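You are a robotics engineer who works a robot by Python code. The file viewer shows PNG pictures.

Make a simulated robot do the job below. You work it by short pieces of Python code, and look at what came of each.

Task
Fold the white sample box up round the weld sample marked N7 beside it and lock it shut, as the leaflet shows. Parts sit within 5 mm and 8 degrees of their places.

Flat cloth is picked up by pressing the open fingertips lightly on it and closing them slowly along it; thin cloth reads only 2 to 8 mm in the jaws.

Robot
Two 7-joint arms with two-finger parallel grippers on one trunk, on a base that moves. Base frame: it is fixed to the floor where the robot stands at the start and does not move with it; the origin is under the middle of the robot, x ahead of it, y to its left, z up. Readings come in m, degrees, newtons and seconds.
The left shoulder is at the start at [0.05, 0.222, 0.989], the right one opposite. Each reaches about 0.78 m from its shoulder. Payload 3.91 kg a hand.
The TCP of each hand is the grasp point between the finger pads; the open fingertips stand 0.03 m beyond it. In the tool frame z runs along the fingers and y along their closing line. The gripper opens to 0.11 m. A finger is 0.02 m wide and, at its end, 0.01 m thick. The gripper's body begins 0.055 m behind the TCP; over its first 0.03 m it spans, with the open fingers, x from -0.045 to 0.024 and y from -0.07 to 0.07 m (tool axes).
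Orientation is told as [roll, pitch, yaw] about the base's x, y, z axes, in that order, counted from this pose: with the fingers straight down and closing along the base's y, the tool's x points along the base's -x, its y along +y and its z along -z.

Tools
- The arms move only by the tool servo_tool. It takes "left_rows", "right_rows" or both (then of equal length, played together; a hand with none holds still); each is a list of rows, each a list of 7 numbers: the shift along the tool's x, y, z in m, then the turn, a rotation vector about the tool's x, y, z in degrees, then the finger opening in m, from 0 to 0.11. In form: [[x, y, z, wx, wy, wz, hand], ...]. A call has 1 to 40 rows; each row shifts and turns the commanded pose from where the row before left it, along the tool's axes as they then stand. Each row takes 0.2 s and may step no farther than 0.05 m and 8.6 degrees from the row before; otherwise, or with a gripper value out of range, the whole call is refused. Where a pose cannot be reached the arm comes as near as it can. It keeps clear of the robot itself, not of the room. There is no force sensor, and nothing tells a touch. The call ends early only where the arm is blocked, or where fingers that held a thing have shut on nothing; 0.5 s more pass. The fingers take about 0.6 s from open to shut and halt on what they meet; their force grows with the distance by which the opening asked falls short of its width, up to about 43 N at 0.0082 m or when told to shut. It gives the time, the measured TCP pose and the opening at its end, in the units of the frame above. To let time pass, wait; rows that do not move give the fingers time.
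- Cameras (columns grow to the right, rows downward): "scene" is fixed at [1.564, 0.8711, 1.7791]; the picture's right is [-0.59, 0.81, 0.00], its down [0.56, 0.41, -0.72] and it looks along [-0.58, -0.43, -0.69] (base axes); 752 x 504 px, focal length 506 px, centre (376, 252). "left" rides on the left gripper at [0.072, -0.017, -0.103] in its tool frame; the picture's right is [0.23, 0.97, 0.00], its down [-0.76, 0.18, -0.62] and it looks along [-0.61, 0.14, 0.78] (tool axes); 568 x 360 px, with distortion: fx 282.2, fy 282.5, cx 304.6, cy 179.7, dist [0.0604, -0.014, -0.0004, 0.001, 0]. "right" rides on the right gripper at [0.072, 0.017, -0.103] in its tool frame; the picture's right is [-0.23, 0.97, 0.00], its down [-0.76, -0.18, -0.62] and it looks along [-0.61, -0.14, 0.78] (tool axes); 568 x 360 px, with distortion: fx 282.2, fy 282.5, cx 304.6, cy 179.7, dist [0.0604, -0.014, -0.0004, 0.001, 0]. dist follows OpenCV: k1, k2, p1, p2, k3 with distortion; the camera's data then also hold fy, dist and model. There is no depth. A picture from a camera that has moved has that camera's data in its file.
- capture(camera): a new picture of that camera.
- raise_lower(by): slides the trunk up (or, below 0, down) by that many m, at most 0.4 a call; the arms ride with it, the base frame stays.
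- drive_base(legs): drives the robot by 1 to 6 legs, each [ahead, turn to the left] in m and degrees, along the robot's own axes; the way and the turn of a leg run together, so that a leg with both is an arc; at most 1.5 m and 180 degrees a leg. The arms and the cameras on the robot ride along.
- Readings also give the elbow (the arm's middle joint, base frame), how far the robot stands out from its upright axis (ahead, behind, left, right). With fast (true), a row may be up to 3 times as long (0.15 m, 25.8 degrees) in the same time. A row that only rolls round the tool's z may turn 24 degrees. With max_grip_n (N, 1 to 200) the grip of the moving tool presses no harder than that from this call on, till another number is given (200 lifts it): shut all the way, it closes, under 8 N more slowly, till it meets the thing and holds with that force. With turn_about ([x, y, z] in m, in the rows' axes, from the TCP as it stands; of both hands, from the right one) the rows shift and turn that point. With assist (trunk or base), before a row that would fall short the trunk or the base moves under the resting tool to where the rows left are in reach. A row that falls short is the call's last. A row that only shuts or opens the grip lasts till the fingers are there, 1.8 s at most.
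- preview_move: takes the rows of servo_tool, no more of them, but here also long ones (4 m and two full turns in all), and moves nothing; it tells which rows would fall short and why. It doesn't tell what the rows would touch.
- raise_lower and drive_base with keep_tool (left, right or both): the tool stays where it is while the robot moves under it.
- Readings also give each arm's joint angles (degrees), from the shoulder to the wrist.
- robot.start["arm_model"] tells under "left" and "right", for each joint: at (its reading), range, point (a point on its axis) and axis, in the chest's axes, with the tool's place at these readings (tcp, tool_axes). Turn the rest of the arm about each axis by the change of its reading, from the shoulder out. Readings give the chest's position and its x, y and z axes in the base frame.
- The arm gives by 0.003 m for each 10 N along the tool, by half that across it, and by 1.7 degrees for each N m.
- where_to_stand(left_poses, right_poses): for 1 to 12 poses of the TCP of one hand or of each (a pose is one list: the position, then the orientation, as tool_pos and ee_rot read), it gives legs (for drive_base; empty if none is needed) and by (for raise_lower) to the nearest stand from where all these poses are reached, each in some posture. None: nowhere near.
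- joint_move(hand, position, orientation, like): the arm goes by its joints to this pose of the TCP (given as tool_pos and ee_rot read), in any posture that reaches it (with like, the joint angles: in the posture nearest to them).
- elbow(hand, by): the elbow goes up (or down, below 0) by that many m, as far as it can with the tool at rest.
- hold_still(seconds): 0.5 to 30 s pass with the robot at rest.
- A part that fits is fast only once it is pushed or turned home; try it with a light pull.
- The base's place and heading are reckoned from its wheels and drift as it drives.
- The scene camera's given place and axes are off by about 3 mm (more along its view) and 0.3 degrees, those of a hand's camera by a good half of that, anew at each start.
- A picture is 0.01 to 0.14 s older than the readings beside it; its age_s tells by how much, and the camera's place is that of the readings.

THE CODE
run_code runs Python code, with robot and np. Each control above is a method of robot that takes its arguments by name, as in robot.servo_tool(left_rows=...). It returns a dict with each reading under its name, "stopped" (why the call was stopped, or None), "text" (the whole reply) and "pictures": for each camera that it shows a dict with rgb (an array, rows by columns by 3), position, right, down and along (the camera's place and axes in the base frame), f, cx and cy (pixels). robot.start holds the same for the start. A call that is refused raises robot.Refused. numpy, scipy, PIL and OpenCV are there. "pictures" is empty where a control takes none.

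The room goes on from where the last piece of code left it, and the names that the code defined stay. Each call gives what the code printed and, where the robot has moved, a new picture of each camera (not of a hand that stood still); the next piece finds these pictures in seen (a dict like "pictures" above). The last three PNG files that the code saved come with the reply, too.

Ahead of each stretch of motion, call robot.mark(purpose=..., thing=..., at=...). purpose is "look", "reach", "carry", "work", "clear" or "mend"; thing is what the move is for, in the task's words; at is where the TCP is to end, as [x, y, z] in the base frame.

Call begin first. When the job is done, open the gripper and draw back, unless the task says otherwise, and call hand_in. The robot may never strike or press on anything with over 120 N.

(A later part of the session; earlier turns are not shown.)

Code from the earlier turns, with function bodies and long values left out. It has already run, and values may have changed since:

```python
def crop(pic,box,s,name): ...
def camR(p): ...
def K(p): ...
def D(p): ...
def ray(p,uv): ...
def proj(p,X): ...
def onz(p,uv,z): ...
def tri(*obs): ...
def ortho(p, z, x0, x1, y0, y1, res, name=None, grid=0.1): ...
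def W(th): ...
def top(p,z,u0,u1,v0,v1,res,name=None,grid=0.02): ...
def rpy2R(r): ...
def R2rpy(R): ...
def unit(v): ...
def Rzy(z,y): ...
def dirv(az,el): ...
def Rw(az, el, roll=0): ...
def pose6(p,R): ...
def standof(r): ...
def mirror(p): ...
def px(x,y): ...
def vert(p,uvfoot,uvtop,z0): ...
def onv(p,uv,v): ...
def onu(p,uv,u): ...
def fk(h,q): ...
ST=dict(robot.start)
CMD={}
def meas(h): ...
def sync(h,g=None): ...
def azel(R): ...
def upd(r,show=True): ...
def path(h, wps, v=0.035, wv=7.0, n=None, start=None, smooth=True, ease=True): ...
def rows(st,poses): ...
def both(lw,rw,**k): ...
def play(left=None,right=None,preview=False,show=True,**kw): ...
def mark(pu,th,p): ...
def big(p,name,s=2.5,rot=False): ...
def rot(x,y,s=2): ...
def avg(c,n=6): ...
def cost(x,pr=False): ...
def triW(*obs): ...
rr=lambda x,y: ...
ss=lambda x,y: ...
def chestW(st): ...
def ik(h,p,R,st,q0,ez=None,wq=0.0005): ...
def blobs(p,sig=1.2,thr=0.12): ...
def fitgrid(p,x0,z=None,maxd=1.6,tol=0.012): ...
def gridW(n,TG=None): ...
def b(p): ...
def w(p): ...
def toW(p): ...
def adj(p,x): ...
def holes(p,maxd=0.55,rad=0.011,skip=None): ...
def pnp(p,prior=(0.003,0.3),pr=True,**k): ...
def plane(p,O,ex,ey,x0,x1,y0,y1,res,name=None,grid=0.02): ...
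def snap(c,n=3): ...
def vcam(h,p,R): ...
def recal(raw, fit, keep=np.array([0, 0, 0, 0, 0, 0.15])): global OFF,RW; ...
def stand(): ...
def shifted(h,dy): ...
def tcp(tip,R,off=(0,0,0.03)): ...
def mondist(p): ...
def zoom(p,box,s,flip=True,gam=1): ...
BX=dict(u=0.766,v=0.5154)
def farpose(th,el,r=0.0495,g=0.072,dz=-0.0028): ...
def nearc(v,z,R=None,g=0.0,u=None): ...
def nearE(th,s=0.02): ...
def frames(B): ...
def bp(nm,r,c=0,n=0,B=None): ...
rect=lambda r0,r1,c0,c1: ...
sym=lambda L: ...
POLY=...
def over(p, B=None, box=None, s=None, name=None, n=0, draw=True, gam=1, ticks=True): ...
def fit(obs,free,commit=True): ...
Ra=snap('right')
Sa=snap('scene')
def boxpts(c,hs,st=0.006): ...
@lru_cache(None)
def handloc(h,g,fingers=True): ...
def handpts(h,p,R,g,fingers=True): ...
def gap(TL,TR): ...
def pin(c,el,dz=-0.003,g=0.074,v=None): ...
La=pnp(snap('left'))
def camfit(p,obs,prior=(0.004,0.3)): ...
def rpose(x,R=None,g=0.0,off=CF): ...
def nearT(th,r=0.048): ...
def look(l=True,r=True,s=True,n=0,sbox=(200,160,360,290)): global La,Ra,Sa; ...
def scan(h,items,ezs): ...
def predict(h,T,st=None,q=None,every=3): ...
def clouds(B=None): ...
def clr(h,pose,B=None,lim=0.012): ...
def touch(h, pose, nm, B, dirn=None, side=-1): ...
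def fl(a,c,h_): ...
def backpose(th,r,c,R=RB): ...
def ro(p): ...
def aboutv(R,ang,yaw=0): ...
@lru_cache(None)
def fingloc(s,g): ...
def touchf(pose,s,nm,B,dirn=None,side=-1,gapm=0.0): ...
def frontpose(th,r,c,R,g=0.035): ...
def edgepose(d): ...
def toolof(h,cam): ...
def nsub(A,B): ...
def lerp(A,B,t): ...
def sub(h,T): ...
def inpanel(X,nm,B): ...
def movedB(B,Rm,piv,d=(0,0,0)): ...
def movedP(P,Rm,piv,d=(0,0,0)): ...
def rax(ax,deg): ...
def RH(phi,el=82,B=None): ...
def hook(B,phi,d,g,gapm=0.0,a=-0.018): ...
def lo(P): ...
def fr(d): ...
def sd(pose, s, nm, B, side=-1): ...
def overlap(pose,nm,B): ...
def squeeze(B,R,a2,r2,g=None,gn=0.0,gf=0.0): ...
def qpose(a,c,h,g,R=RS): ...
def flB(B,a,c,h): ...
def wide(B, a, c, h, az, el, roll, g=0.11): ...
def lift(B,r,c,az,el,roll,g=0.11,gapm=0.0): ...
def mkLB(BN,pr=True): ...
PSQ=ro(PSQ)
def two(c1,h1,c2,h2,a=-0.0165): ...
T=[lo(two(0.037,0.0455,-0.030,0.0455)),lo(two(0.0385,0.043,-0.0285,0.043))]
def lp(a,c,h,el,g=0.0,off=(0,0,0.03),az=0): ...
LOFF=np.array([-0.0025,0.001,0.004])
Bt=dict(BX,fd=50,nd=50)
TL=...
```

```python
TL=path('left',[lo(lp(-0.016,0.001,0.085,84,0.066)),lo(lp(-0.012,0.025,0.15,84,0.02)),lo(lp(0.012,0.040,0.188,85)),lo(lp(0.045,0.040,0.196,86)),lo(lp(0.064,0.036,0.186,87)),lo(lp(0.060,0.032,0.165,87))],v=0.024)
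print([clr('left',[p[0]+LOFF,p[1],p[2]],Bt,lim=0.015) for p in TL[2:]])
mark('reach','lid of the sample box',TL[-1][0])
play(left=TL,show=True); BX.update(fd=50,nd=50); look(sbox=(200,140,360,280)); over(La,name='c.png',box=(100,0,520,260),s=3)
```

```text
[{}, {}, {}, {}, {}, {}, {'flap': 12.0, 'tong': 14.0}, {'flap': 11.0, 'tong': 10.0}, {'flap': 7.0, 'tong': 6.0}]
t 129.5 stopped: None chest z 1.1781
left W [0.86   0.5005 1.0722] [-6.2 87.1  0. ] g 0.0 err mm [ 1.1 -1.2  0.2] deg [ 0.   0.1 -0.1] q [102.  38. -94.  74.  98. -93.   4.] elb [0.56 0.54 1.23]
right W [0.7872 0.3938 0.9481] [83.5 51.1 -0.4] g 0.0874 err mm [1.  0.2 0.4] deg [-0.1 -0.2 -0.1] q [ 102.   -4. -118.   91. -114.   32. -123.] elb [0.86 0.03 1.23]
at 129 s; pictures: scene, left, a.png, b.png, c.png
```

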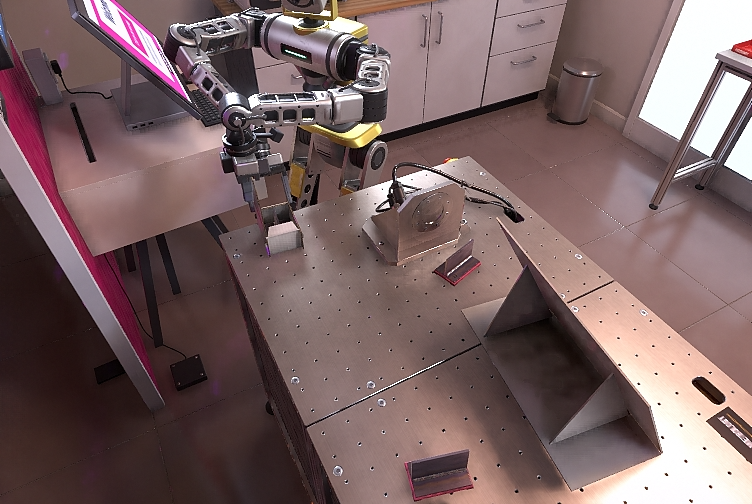

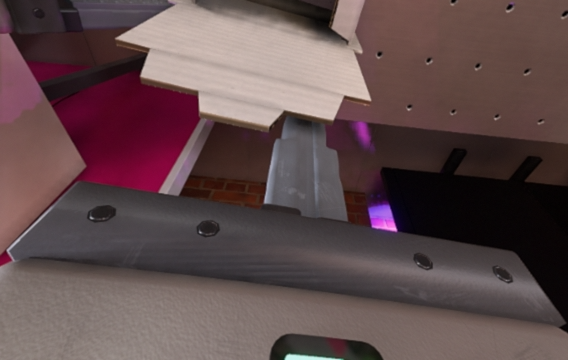

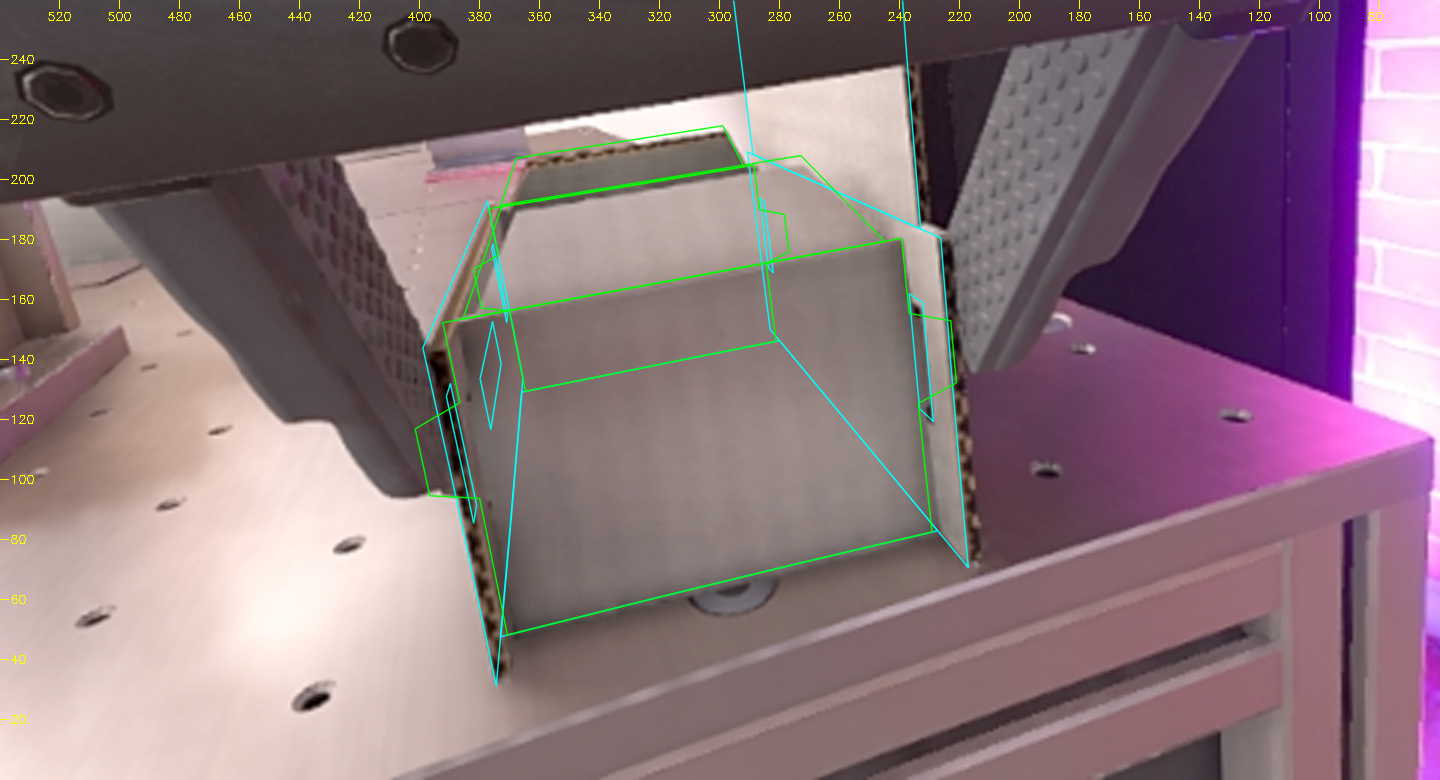

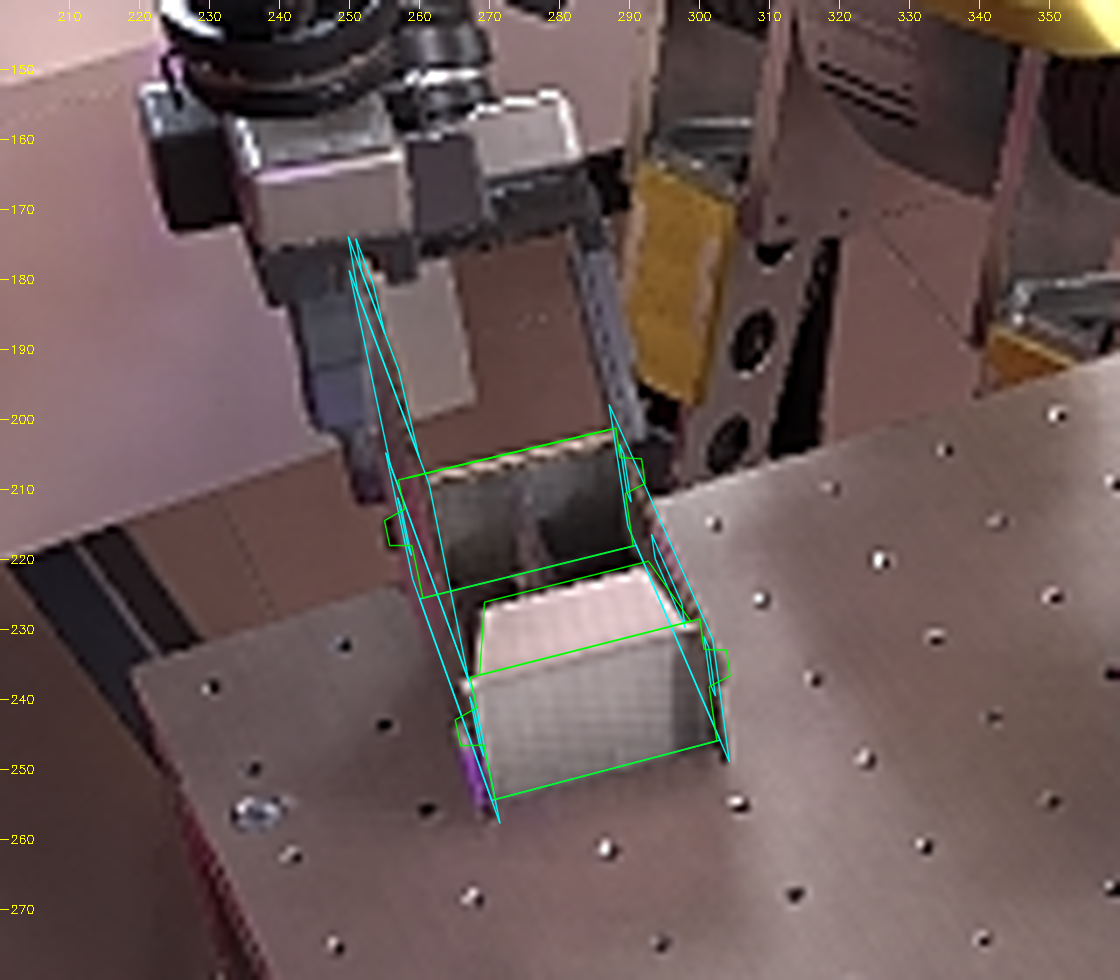

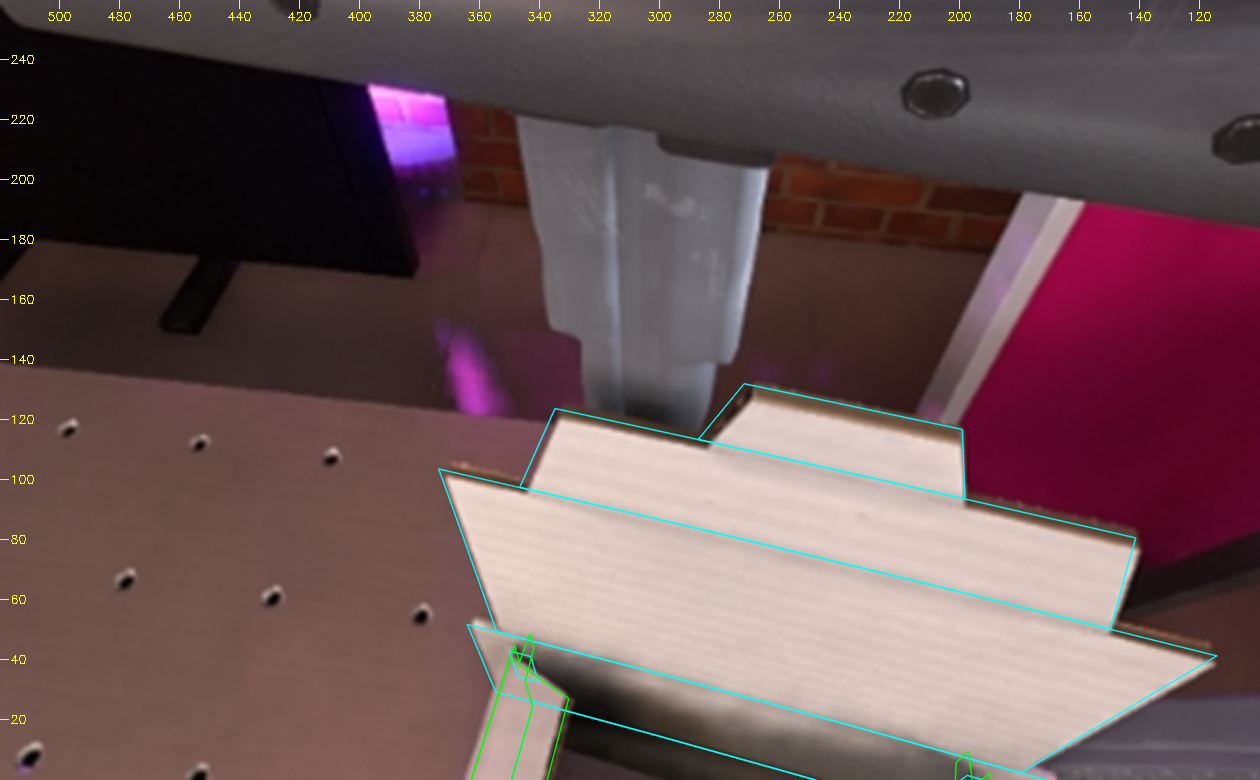

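```python
BX.update(fd=54,nd=54)
CT_=np.array([-0.0085,0,0.03])
def rp(a,c,h,el,g,az=90,roll=0,off=CT_):
    R=Rw(az+BX['yaw'],el,roll); return [flB(BX,a,c,h)-R@np.array(off),R,g]
for el in (22,30,38,45):
    P=rp(0.0425,-0.028,0.170,el,0.002); print('el',el,clr('right',P),gap([lp(0.026,0.005,0.172,87),lp(0.052,0.005,0.19,87)],[P]))
    predict('right',path('right',[P]),every=3)
```

```text
el 22 {'lid': 2.0, 'flap': 1.0} [22 29]
r 0 [0.791 0.396 0.959] [ 102.   -2. -117.   92. -118.   31. -121.] 0.0 elb [0.86 0.02 1.23] clear 0.146
r 3 [0.818 0.408 1.023] [  95.    8. -106.   96. -143.   30. -112.] 0.0 elb [ 0.89 -0.02  1.2 ] clear 0.093
r 5 [0.831 0.414 1.054] [  90.   11. -100.   97. -153.   28. -111.] 0.0 elb [ 0.89 -0.03  1.18] clear 0.072
el 30 {'lid': 3.0, 'flap': 1.0} [22 29]
r 0 [0.792 0.397 0.963] [ 102.   -2. -117.   92. -117.   31. -122.] 0.0 elb [0.86 0.03 1.23] clear 0.149
r 3 [0.826 0.412 1.046] [ 102.    7. -109.   94. -132.   27. -117.] 0.0 elb [ 0.88 -0.01  1.23] clear 0.117
r 4 [0.831 0.415 1.059] [ 101.    8. -107.   94. -134.   26. -116.] 0.0 elb [ 0.88 -0.02  1.23] clear 0.113
el 38 {'lid': 5.0, 'flap': 1.0} [22 29]
r 0 [0.792 0.397 0.963] [ 103.   -3. -118.   91. -113.   31. -124.] 0.0 elb [0.86 0.03 1.24] clear 0.153
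r 3 [0.826 0.414 1.05 ] [ 109.    3. -113.   90. -110.   26. -129.] 0.0 elb [0.86 0.   1.27] clear 0.153
r 4 [0.831 0.416 1.063] [ 110.    3. -112.   90. -109.   25. -130.] 0.0 elb [ 0.86 -0.    1.27] clear 0.154
el 45 {'lid': 6.0, 'flap': 1.0} [12 19]
r 0 [0.792 0.397 0.964] [ 104.   -3. -118.   91. -111.   31. -126.] 0.0 elb [0.86 0.03 1.24] clear 0.156
r 3 [0.826 0.415 1.053] [ 109.    1. -110.   86.  -95.   33. -143.] 0.0 elb [0.86 0.01 1.27] clear 0.16
r 4 [0.831 0.418 1.066] [ 109.    1. -109.   85.  -93.   33. -146.] 0.0 elb [0.86 0.01 1.27] clear 0.161
at 129 s; pictures: none, as the robot has not moved
```

```python
ROFF=np.array([0.0,-0.0015,0.001]); LOFF=np.array([-0.001,0.001,0.002])
R0=[CMD['right'][0],CMD['right'][1],0.098]
TR=[R0]+path('right',[ro(rp(0.008,-0.063,0.085,47,0.085)),ro(rp(0.026,-0.060,0.135,41,0.048)),ro(rp(0.0405,-0.048,0.164,38,0.02)),ro(rp(0.0425,-0.028,0.170,37,0.014))],start=R0,v=0.025)
RW_=RH(87,87)
def lt(x,z,corner,c=0.006,R=None):   # fingertip corner relative to the tongue's crease; x inward, z up
    R=RW_ if R is None else R; H=bp('tong',0,c); U=frames(BX)['floor'][1]
    return [H-U*x+np.array([0,0,z])-R@np.array([0.0085 if corner=='L' else -0.0085,0,0.03]),R,0.0]
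TL=path('left',[lo(lt(-0.010,0.006,'L',0.02)),lo(lt(-0.006,0.010,'L'))],n=len(TR)-2)
for p in TR: print(np.round(p[0],3),round(p[2],3),clr('right',p))
print([clr('left',[p[0]+LOFF,p[1],0]) for p in TL],gap(TL,TR))
mark('reach','flap of the lid',TR[-1][0])
play(right=TR[:1],show=False,max_grip_n=200); play(left=TL,right=TR[1:],show=True); look(sbox=(200,140,360,280)); over(La,name='c.png',box=(100,0,520,260),s=3)
```

```text
[0.786 0.394 0.948] 0.098 {'front': 6.0, 'back': 7.0, 'lid': 8.0, 'near': 5.0}
[0.788 0.391 0.96 ] 0.093 {'front': 1.0, 'back': 7.0, 'lid': 7.0, 'near': 4.0, 'nd': 7.0}
[0.794 0.389 0.982] 0.084 {'lid': 8.0}
[0.801 0.388 1.004] 0.067 {'lid': 7.0}
[0.81  0.388 1.026] 0.05 {'lid': 7.0}
[0.822 0.392 1.047] 0.031 {'lid': 9.0, 'flap': 10.0}
[0.83  0.406 1.059] 0.017 {'lid': 8.0, 'flap': 8.0}
[0.831 0.417 1.061] 0.014 {'lid': 8.0, 'flap': 7.0}
[{'flap': 8.0, 'tong': 8.0}, {'flap': 9.0, 'tong': 8.0}, {'flap': 9.0, 'tong': 8.0}, {'flap': 10.0, 'tong': 8.0}, {'flap': 11.0, 'tong': 5.0}, {'flap': 10.0, 'tong': 4.0}] [113 112 107  98  80  58  39  28]
t 132.5 stopped: None chest z 1.1781
Traceback (most recent call last):
  File "code10", line 64, in play
    upd(r,show and (i+40>=n or r['stopped']))
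    ~~~^^^^^^^^^^^^^^^^^^^^^^^^^^^^^^^^^^^^^^
  File "code10", line 26, in upd
    p,R=meas(h)
        ~~~~^^^
  File "code10", line 13, in meas
    def meas(h): return w(ST[h+'_tool_pos']), RW.T@rpy2R(ST[h+'_ee_rot'])
                                                   ~~~~~^^^^^^^^^^^^^^^^^
  File "code8", line 4, in rpy2R
    def rpy2R(r): return Rot.from_euler('xyz',r,degrees=True).as_matrix()@R0
                         ~~~~~~~~~~~~~~~~~~~~~~~~~~~~~~~~~~~~~~~~~~~~~~~~^~~
ValueError: setting an array element with a sequence. The requested array has an inhomogeneous shape after 1 dimensions. The detected shape was (3,) + inhomogeneous part.
at 132 s; pictures: scene, right, left
```

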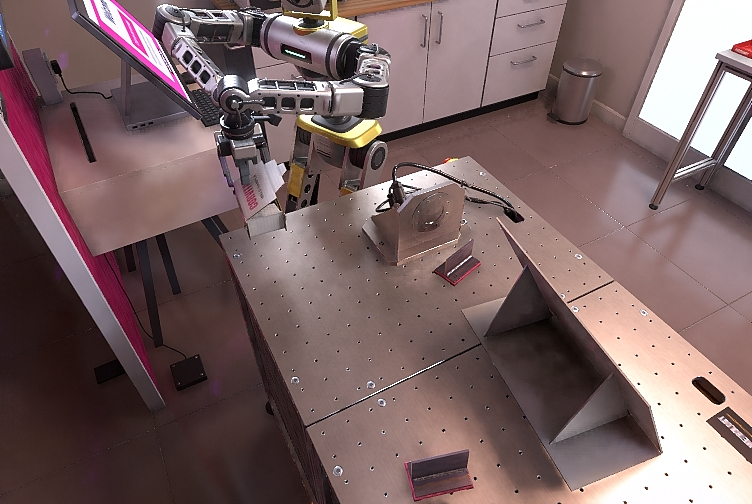

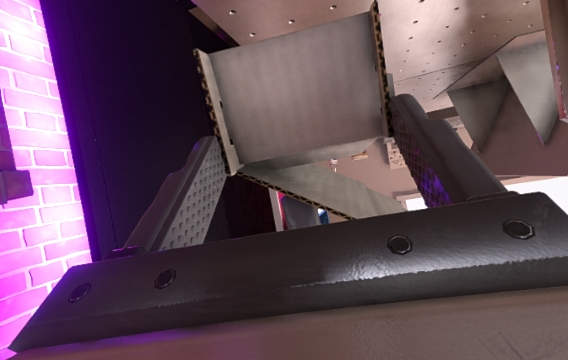

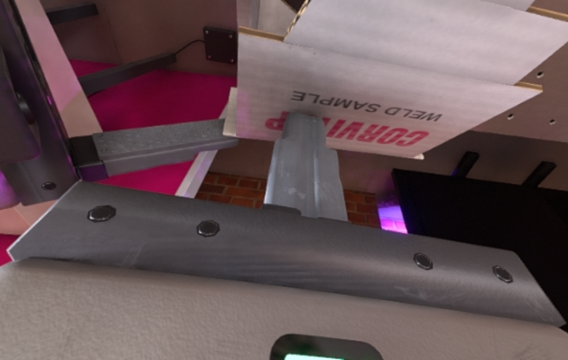

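```python
R0=np.diag([-1.,1,-1])
for h in ('left','right'):
    p,R=meas(h); print(h,np.round(p,4),np.round(azel(R),1),ST[h+'_gripper_width'],np.round((p-CMD[h][0])*1e3,1),np.round(azel(CMD[h][1]),1),CMD[h][2])
BX0=dict(BX)
Rm=CMD['right'][1]@PSQ[1].T; BX.update(movedB(BX0,Rm,PSQ[0],CMD['right'][0]-PSQ[0])); BX['lid']=55; print(BX)
look(sbox=(200,120,360,260)); over(La,name='c.png',box=(100,0,568,260),s=3)
```

```text
left [0.8534 0.4788 1.1021] [-43.9  85.9 -38. ] 0.0 [1.6 1.1 2. ] [-51.   85.8 -45. ] 0.0
right [0.8304 0.4141 1.0581] [83.9 37.7  0.2] 0.087 [-0.7 -3.2 -3.2] [83.9 37.   0. ] 0.014
{'u': np.float64(0.8411356312029757), 'v': np.float64(0.5143321136089445), 'yaw': np.float64(-6.045635684442103), 'near': 91.5, 'nd': 54, 'far': 90.3, 'fd': 54, 'front': 90, 'back': 90, 'lid': 55, 'flap': 0, 'tong': 0, 'z': np.float64(0.13586891080885155), 'tu': np.float64(13.999997967419446), 'tv': np.float64(-0.00762053934995501)}
at 133 s; pictures: a.png, b.png, c.png
```

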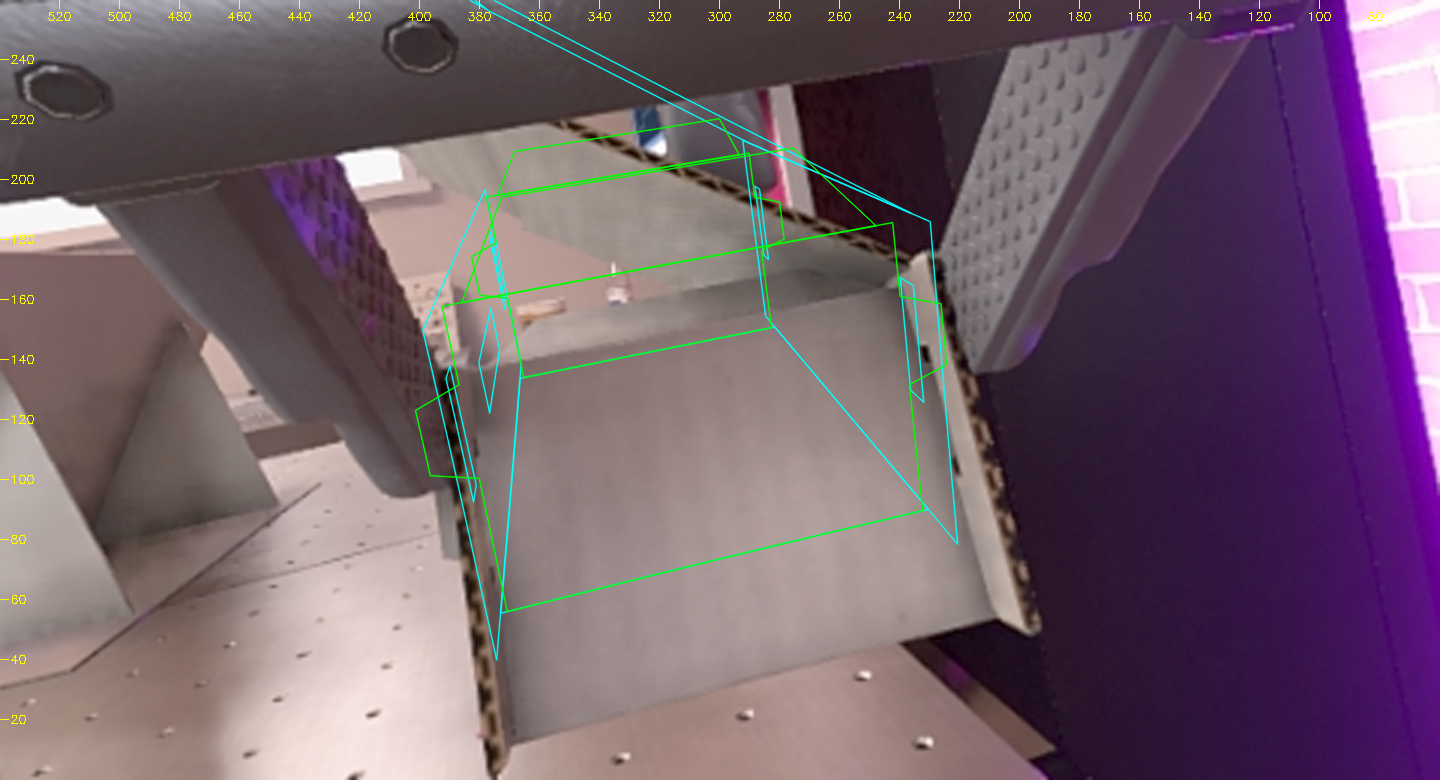

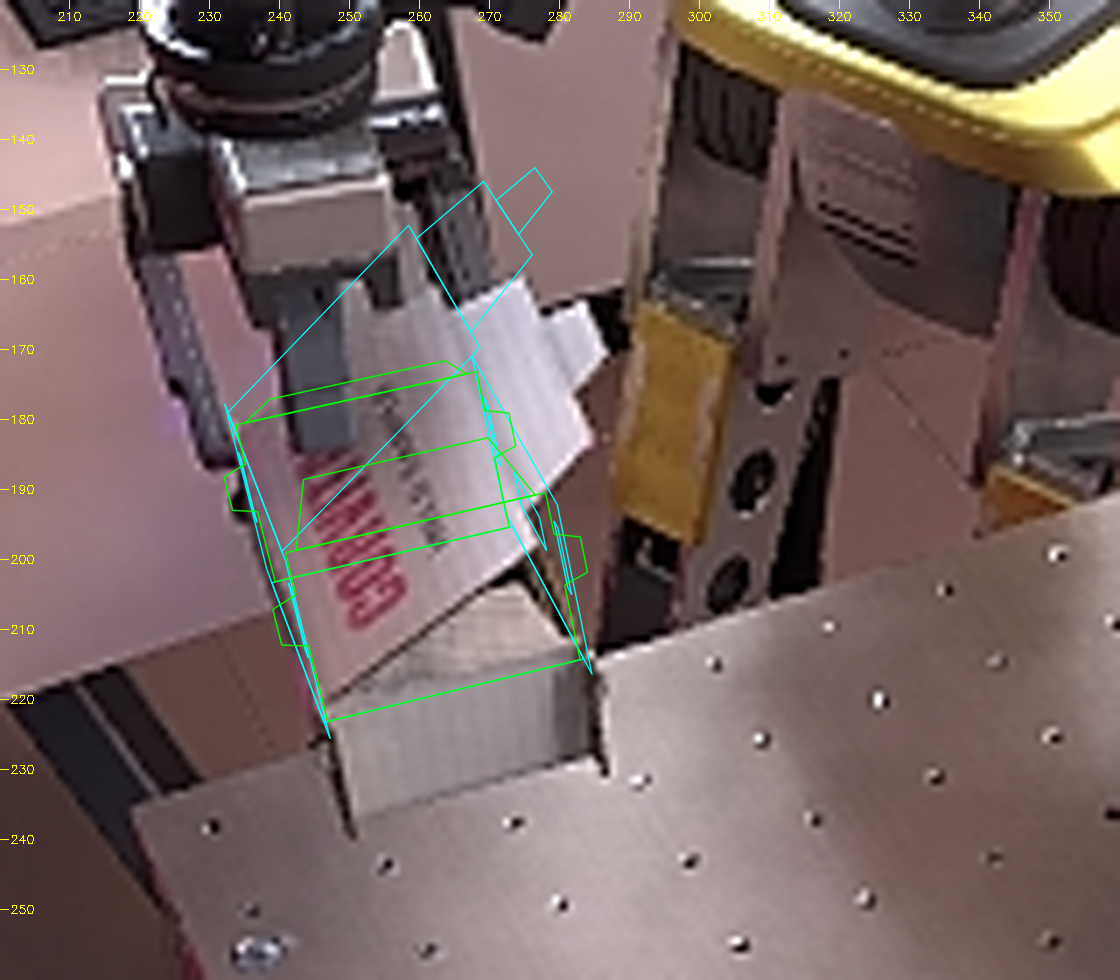

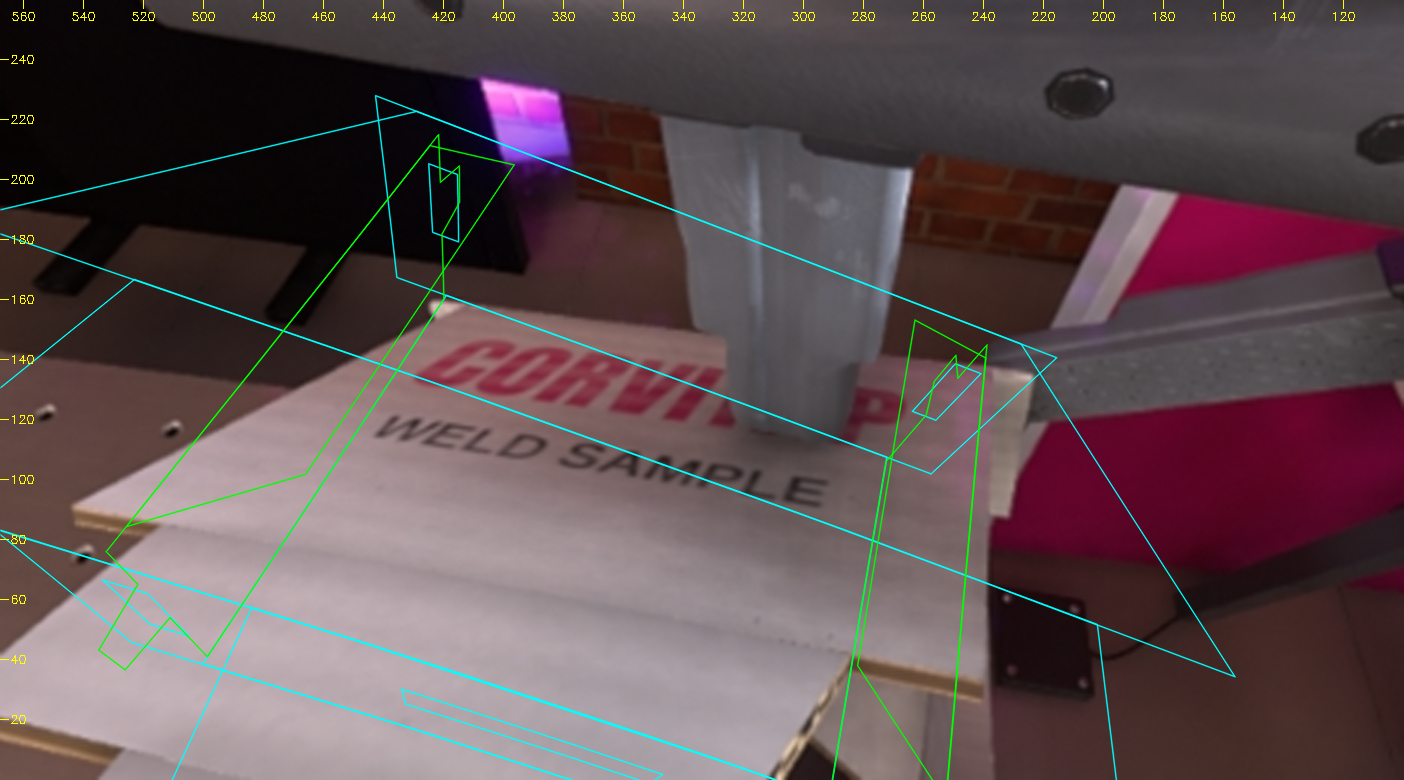

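```python
BX.update(tu=-10,z=0.11,v=0.49,lid=62)
obs=[(Ra,('back',0,-0.0714,0),(1036,630)),(Ra,('back',0.0622,-0.0714,0),(931,254)),(Ra,('front',0.06,-0.0714,0),(441,370)),(Ra,('near',0,0.0413,-0.001),(993,618)),(Ra,('near',0,-0.0413,-0.001),(511,745)),
(Sa,('back',0,0.0714,0),(354,838)),(Sa,('front',0,0.0714,0),(604,775)),(Sa,('flap',0.03,0.04,-0.001),(594,440)),(Sa,('flap',0.03,-0.04,-0.001),(524,279)),
(La,('lid',0.0885,0.0635,-0.001),(73,508)),(La,('lid',0.0885,-0.0635,-0.001),(984,680)),(La,('back',0.0622,0.0714,0),(430,303)),(La,('back',0.0622,-0.0714,0),(1034,374))]
fit(obs,['u','v','z','tu','tv','yaw','lid'])
pR,RR=meas('right'); PV=np.array([-0.002,0,0.024]); loc=inpanel(pR+RR@PV,'floor',BX)/1e3; print('pivot in box',loc)
ok=-20<BX['tu']<0 and abs(loc[0])<0.005 and -0.072<loc[1]<-0.058 and 0.042<loc[2]<0.06
Rf=Rw(90+BX0['yaw'],39); Pf=[flB(BX0,0,loc[1],loc[2]+0.001)-Rf@PV,Rf,0.014]
TR=path('right',[(Pf[0]+[0.006,0.007,0.032],Rw(90+BX0['yaw'],37)),],v=0.022,ease=True); TR+=path('right',[Pf],start=TR[-1],v=0.009)
predict('right',TR,every=5)
if ok:
    mark('mend','set the sample box back on the table',Pf[0])
    play(right=TR,show=True); lid_=BX['lid']; BX.update(BX0); BX['lid']=18; look(sbox=(200,140,360,280)); over(La,name='c.png',box=(100,0,568,260),s=3)
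```

```text
{'u': 0.8387, 'v': 0.4936, 'z': 0.1001, 'tu': -8.9924, 'tv': -0.3739, 'yaw': -4.8954, 'lid': 58.6829} res [ 1.9 -0.   0.1 -0.5  2.1  0.1  0.8  1.3 -0.4 -1.8  0.4  1.2  0.   0.9  0.2  0.9  0.3  0.6 -1.7 -0.6 -0.8  1.   0.2  1.7  1.   2.3]
pivot in box [-0.0006 -0.0689  0.0538]
r 0 [0.827 0.415 1.052] [ 107.    4. -112.   91. -116.   26. -124.] 0.0 elb [ 0.87 -0.    1.26] clear 0.145
r 5 [0.791 0.396 0.981] [  94.    5. -109.   98. -141.   34. -112.] 0.0 elb [ 0.88 -0.01  1.19] clear 0.098
r 10 [0.785 0.389 0.949] [  90.    5. -111.   98. -144.   35. -111.] 0.0 elb [ 0.88 -0.    1.17] clear 0.09
t 135.2 stopped: None chest z 1.1778
left W [0.8523 0.477  1.1005] [-48.1  86.  -42. ] g 0.0 err mm [ 0.4 -0.8  0.4] deg [ 0.3 -0.  -0.2] q [104.  38. -91.  76. 101. -96.   8.] elb [0.56 0.53 1.24]
right W [0.7859 0.3872 0.951 ] [83.7 37.6  0. ] g 0.087 err mm [ 0.4 -1.5  1.7] deg [ 1.4 -0.2 -0.2] q [  91.    6. -112.   99. -147.   34. -107.] elb [ 0.88 -0.01  1.17]
at 135 s; pictures: scene, right, a.png, b.png, c.png
```

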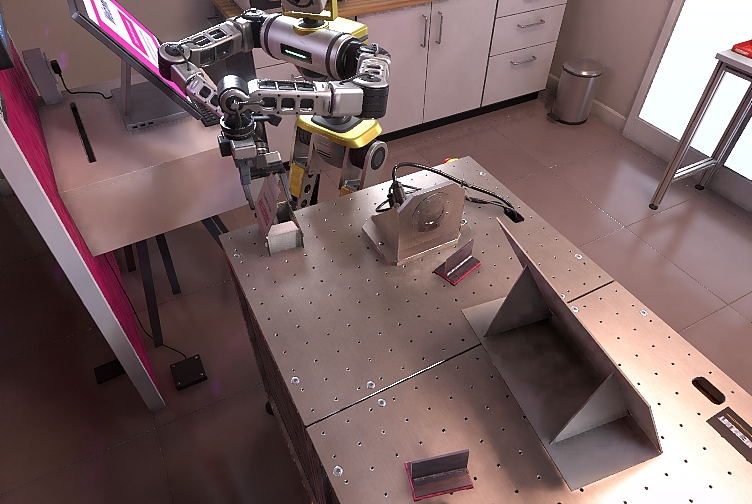

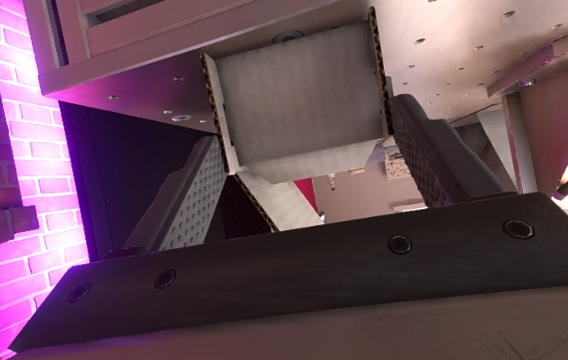

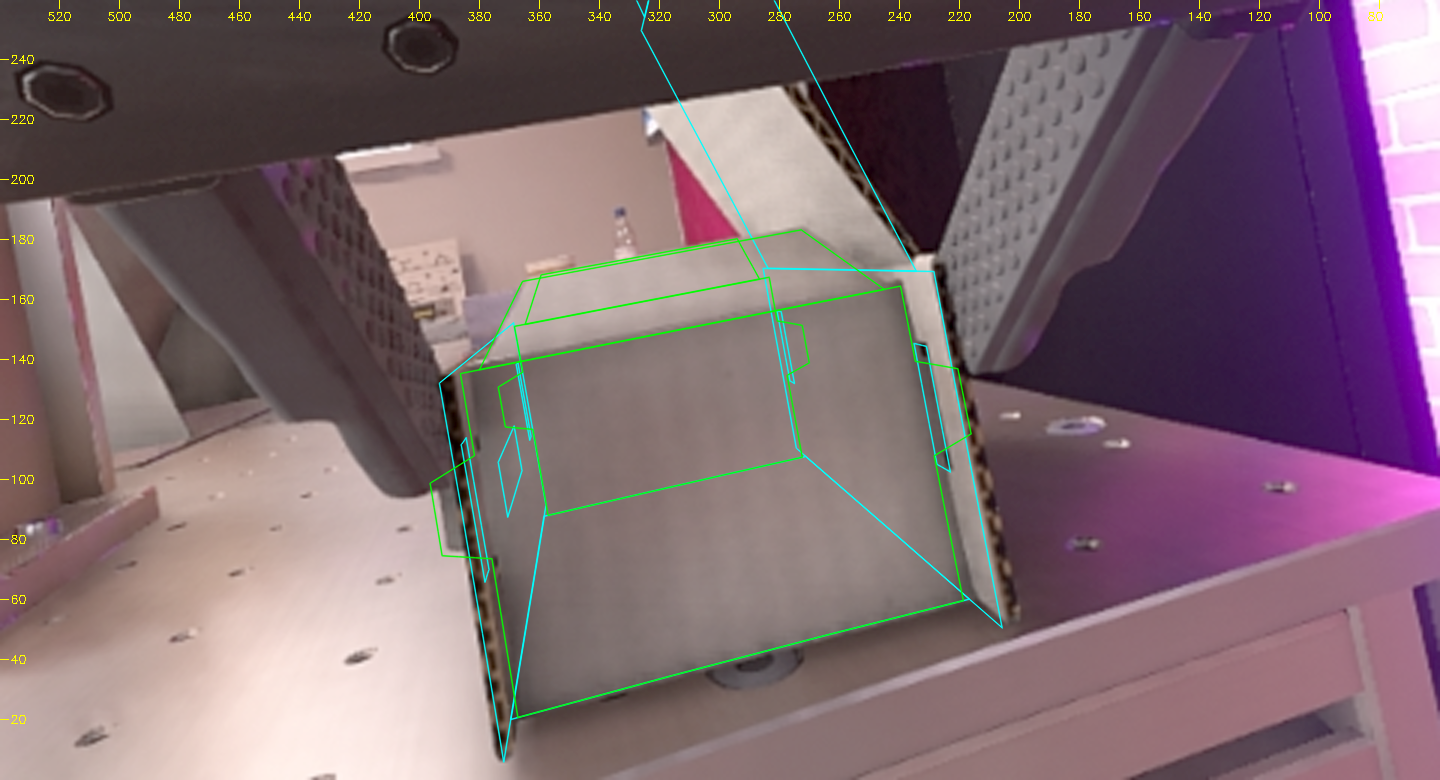

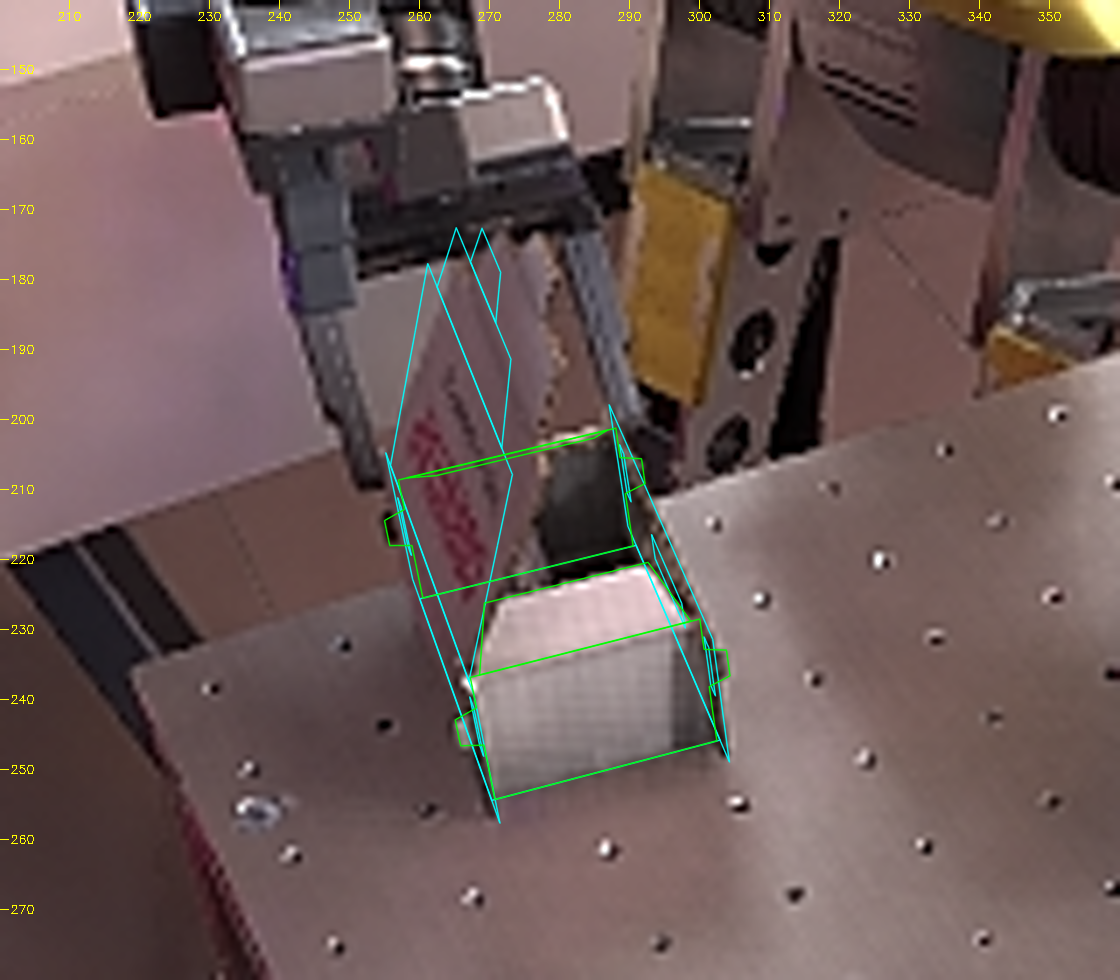

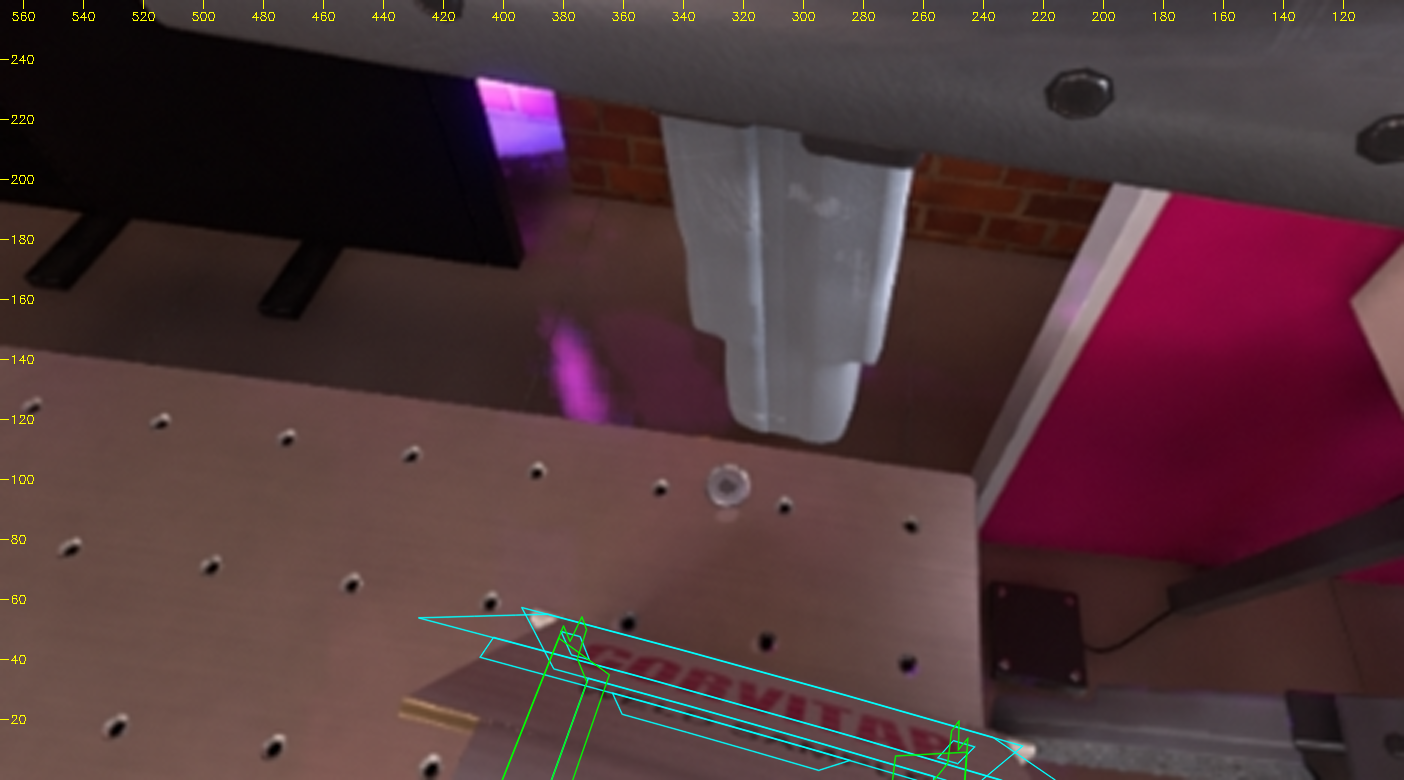

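```python
RQ=pnp(Ra); RQ['inv']=Ra['inv']; LQ=pnp(La); LQ['inv']=La['inv']
BX['lid']=25
obs=[(RQ,('back',0,-0.0714,0),(1016,620)),(RQ,('back',0.0622,-0.0714,0),(937,255)),(RQ,('front',0.06,-0.0714,0),(446,378)),(RQ,('front',0,-0.0714,0),(506,759)),(RQ,('near',0,0.0413,-0.001),(971,596)),
(LQ,('lid',0.0885,0.0635,-0.001),(399,699)),(LQ,('lid',0.0885,0.0485,-0.001),(479,716)),(LQ,('back',0.0622,0.0714,0),(528,613)),(LQ,('back',0.0622,-0.0714,0),(1037,746))]
fit(obs,['u','v','z','tu','yaw','lid'],commit=False); fit(obs,['u','v','yaw','lid'])
for h,q in (('left',LQ),('right',RQ)): print(h,'true-cmd',np.round((toolof(h,q)[0]-CMD[h][0])*1e3,1))
over(Sa,name='b.png',box=(230,160,320,270),s=10)
```

```text
pnp n 5 mm [-0.1  0.3  0.3] deg [ 0.03 -0.01 -0.19] rms 0.08
pnp n 14 mm [1.4 2.7 1.4] deg [-0.16 -0.05  0.14] rms 0.23
{'u': 0.7956, 'v': 0.4749, 'z': 0.0008, 'tu': -1.1083, 'yaw': -5.5108, 'lid': 26.3721} res [ 1.4  0.1 -0.9 -1.7  0.7  2.1 -0.8  0.2 -1.  -0.1 -0.8  0.4  0.4 -0.5 -0.7 -0.8  1.3 -0.7]
{'u': 0.7964, 'v': 0.4774, 'yaw': -5.752, 'lid': 26.9085} res [ 2.5 -2.1 -1.1 -5.6 -1.  -1.8 -2.4 -1.  -0.1 -1.8 -1.1  0.4  0.  -0.8  0.3  0.8  3.4 -0.6]
left true-cmd [-1.  -0.3  3. ]
right true-cmd [ 1.6 -1.3  1.7]
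at 135 s; pictures: b.png
```

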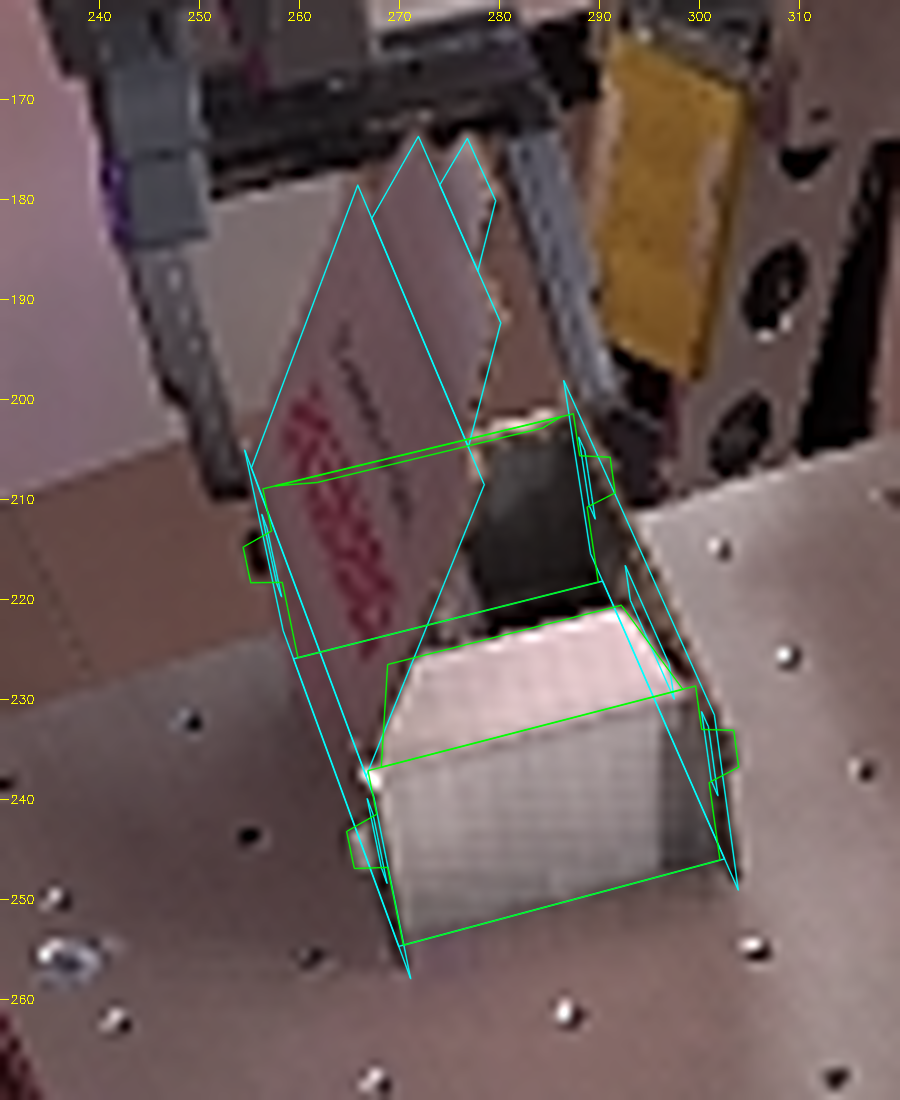

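```python
BX.update(u=0.7958,v=0.4758,yaw=-5.6,lid=26.5)
ROFF=np.array([0.001,-0.0015,0.001]); LOFF=np.array([-0.0015,0.0,0.003])
def flappinch(B,el,g,r=0.0195,c=-0.028):
    Vv=frames(B)['floor'][2]; R=rax(Vv,-(B['lid']+B['flap']))@Rw(90+B['yaw'],el); return [bp('flap',r,c,0,B)-R@CT_,R,g]
def lt(x,z,corner,c=0.005,el=74,phi=87):   # fingertip corner in the flap's frame, from the tongue's crease: x inward, z along the flap
    R=RH(phi,el); return [bp('flap',0.030+z,c,x)-R@np.array([0.0085 if corner=='L' else -0.0085,0,0.03]),R,0.0]
PD=[CMD['right'][0]+[0,0,-0.003],CMD['right'][1],0.014]; PO=[PD[0],PD[1],0.105]
PFL=flappinch(BX,42,0.016); print(np.round(azel(PFL[1]),1))
TR=path('right',[ro(rp(0.0,-0.072,0.09,41,0.105)),ro(flappinch(BX,42,0.03,0.016,-0.066)),ro(PFL)],start=PO,v=0.02,wv=8)
for p in TR[:3]: p[2]=0.105
A_=PO
for p in TR: print(np.round(p[0],3),round(p[2],3),clr('right',p),clr('right',[A_[0],A_[1],p[2]])); A_=p
TL=path('left',[lo(lt(-0.007,0.010,'L'))],n=len(TR)-1)
print([clr('left',[p[0]+LOFF,p[1],0]) for p in TL],gap(TL,TR),gap([lt(0.012,0.003,'L'),lt(0.0077,-0.007,'F')],[PFL])); predict('right',TR,every=2); predict('left',[TL[-1],lt(0.0077,-0.007,'F')],every=1)
```

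```text
[ 62.5  36.8 -33.9]
[0.785 0.385 0.956] 0.105 {'front': 11.0, 'back': 9.0, 'lid': 9.0} {'back': 8.0, 'lid': 9.0, 'near': 8.0}
[0.785 0.379 0.973] 0.105 {} {'front': 11.0, 'back': 9.0, 'lid': 9.0}
[0.785 0.378 0.991] 0.105 {} {}
[0.782 0.379 1.012] 0.077 {} {}
[0.778 0.381 1.033] 0.057 {} {}
[0.776 0.384 1.046] 0.036 {} {'lid': 11.0}
[0.776 0.392 1.05 ] 0.026 {} {}
[0.777 0.412 1.051] 0.019 {'lid': 10.0, 'flap': 8.0} {'lid': 11.0}
[0.778 0.423 1.051] 0.016 {'lid': 8.0, 'flap': 7.0} {'lid': 8.0, 'flap': 7.0}
[{}, {}, {}, {}, {}, {}, {'tong': 9.0}, {'flap': 11.0, 'tong': 5.0}] [115 112 105  88  71  63  54  35  26] [24 21]
r 0 [0.785 0.385 0.956] [  94.    5. -113.   99. -142.   34. -109.] 0.0 elb [ 0.88 -0.    1.19] clear 0.099
r 2 [0.785 0.378 0.991] [ 101.    5. -113.  103. -135.   36. -111.] 0.0 elb [ 0.88 -0.    1.23] clear 0.121
r 4 [0.778 0.381 1.033] [ 110.   -0. -112.  105. -134.   47. -113.] 0.0 elb [0.86 0.01 1.27] clear 0.168
r 6 [0.776 0.392 1.05 ] [ 114.   -5. -112.  104. -133.   52. -115.] 0.0 elb [0.84 0.03 1.29] clear 0.2
r 8 [0.778 0.423 1.051] [ 113.  -10. -112.   95. -130.   50. -119.] 0.0 elb [0.82 0.05 1.29] clear 0.214
l 0 [0.789 0.483 1.089] [103.  59. -89. 102.  98. -84.  13.] 0.0 elb [0.46 0.57 1.22] clear 0.174
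l 1 [0.766 0.485 1.066] [101.  64. -90. 108.  97. -82.  14.] 0.0 elb [0.44 0.57 1.21] clear 0.169
at 135 s; pictures: none, as the robot has not moved
```

```python
mark('mend','set the sample box back on the table',PD[0])
play(right=[PD,PO],show=False); print(ST['right_gripper_width'])
assert ST['right_gripper_width']>0.1
mark('reach','flap and tongue of the lid',TR[-1][0])
play(left=TL,right=TR,show=True); look(sbox=(210,130,370,270)); over(La,name='c.png',box=(100,0,520,260),s=3)
```

```text
0.1048
t 138.6 stopped: None chest z 1.1781
left W [0.7888 0.4808 1.0901] [-15.6  73.8 -10.4] g 0.0 err mm [-0.5 -2.4  0.6] deg [ 0.1  0.1 -0. ] q [103.  59. -89. 103.  98. -84.  14.] elb [0.47 0.57 1.22]
right W [0.778  0.4224 1.052 ] [ 62.2  36.6 -34.2] g 0.0158 err mm [ 0.4 -0.3  0.8] deg [ 0.  -0.3 -0.1] q [ 113.   -9. -112.   96. -130.   51. -119.] elb [0.82 0.05 1.29]
at 139 s; pictures: scene, right, left, a.png, b.png, c.png
```

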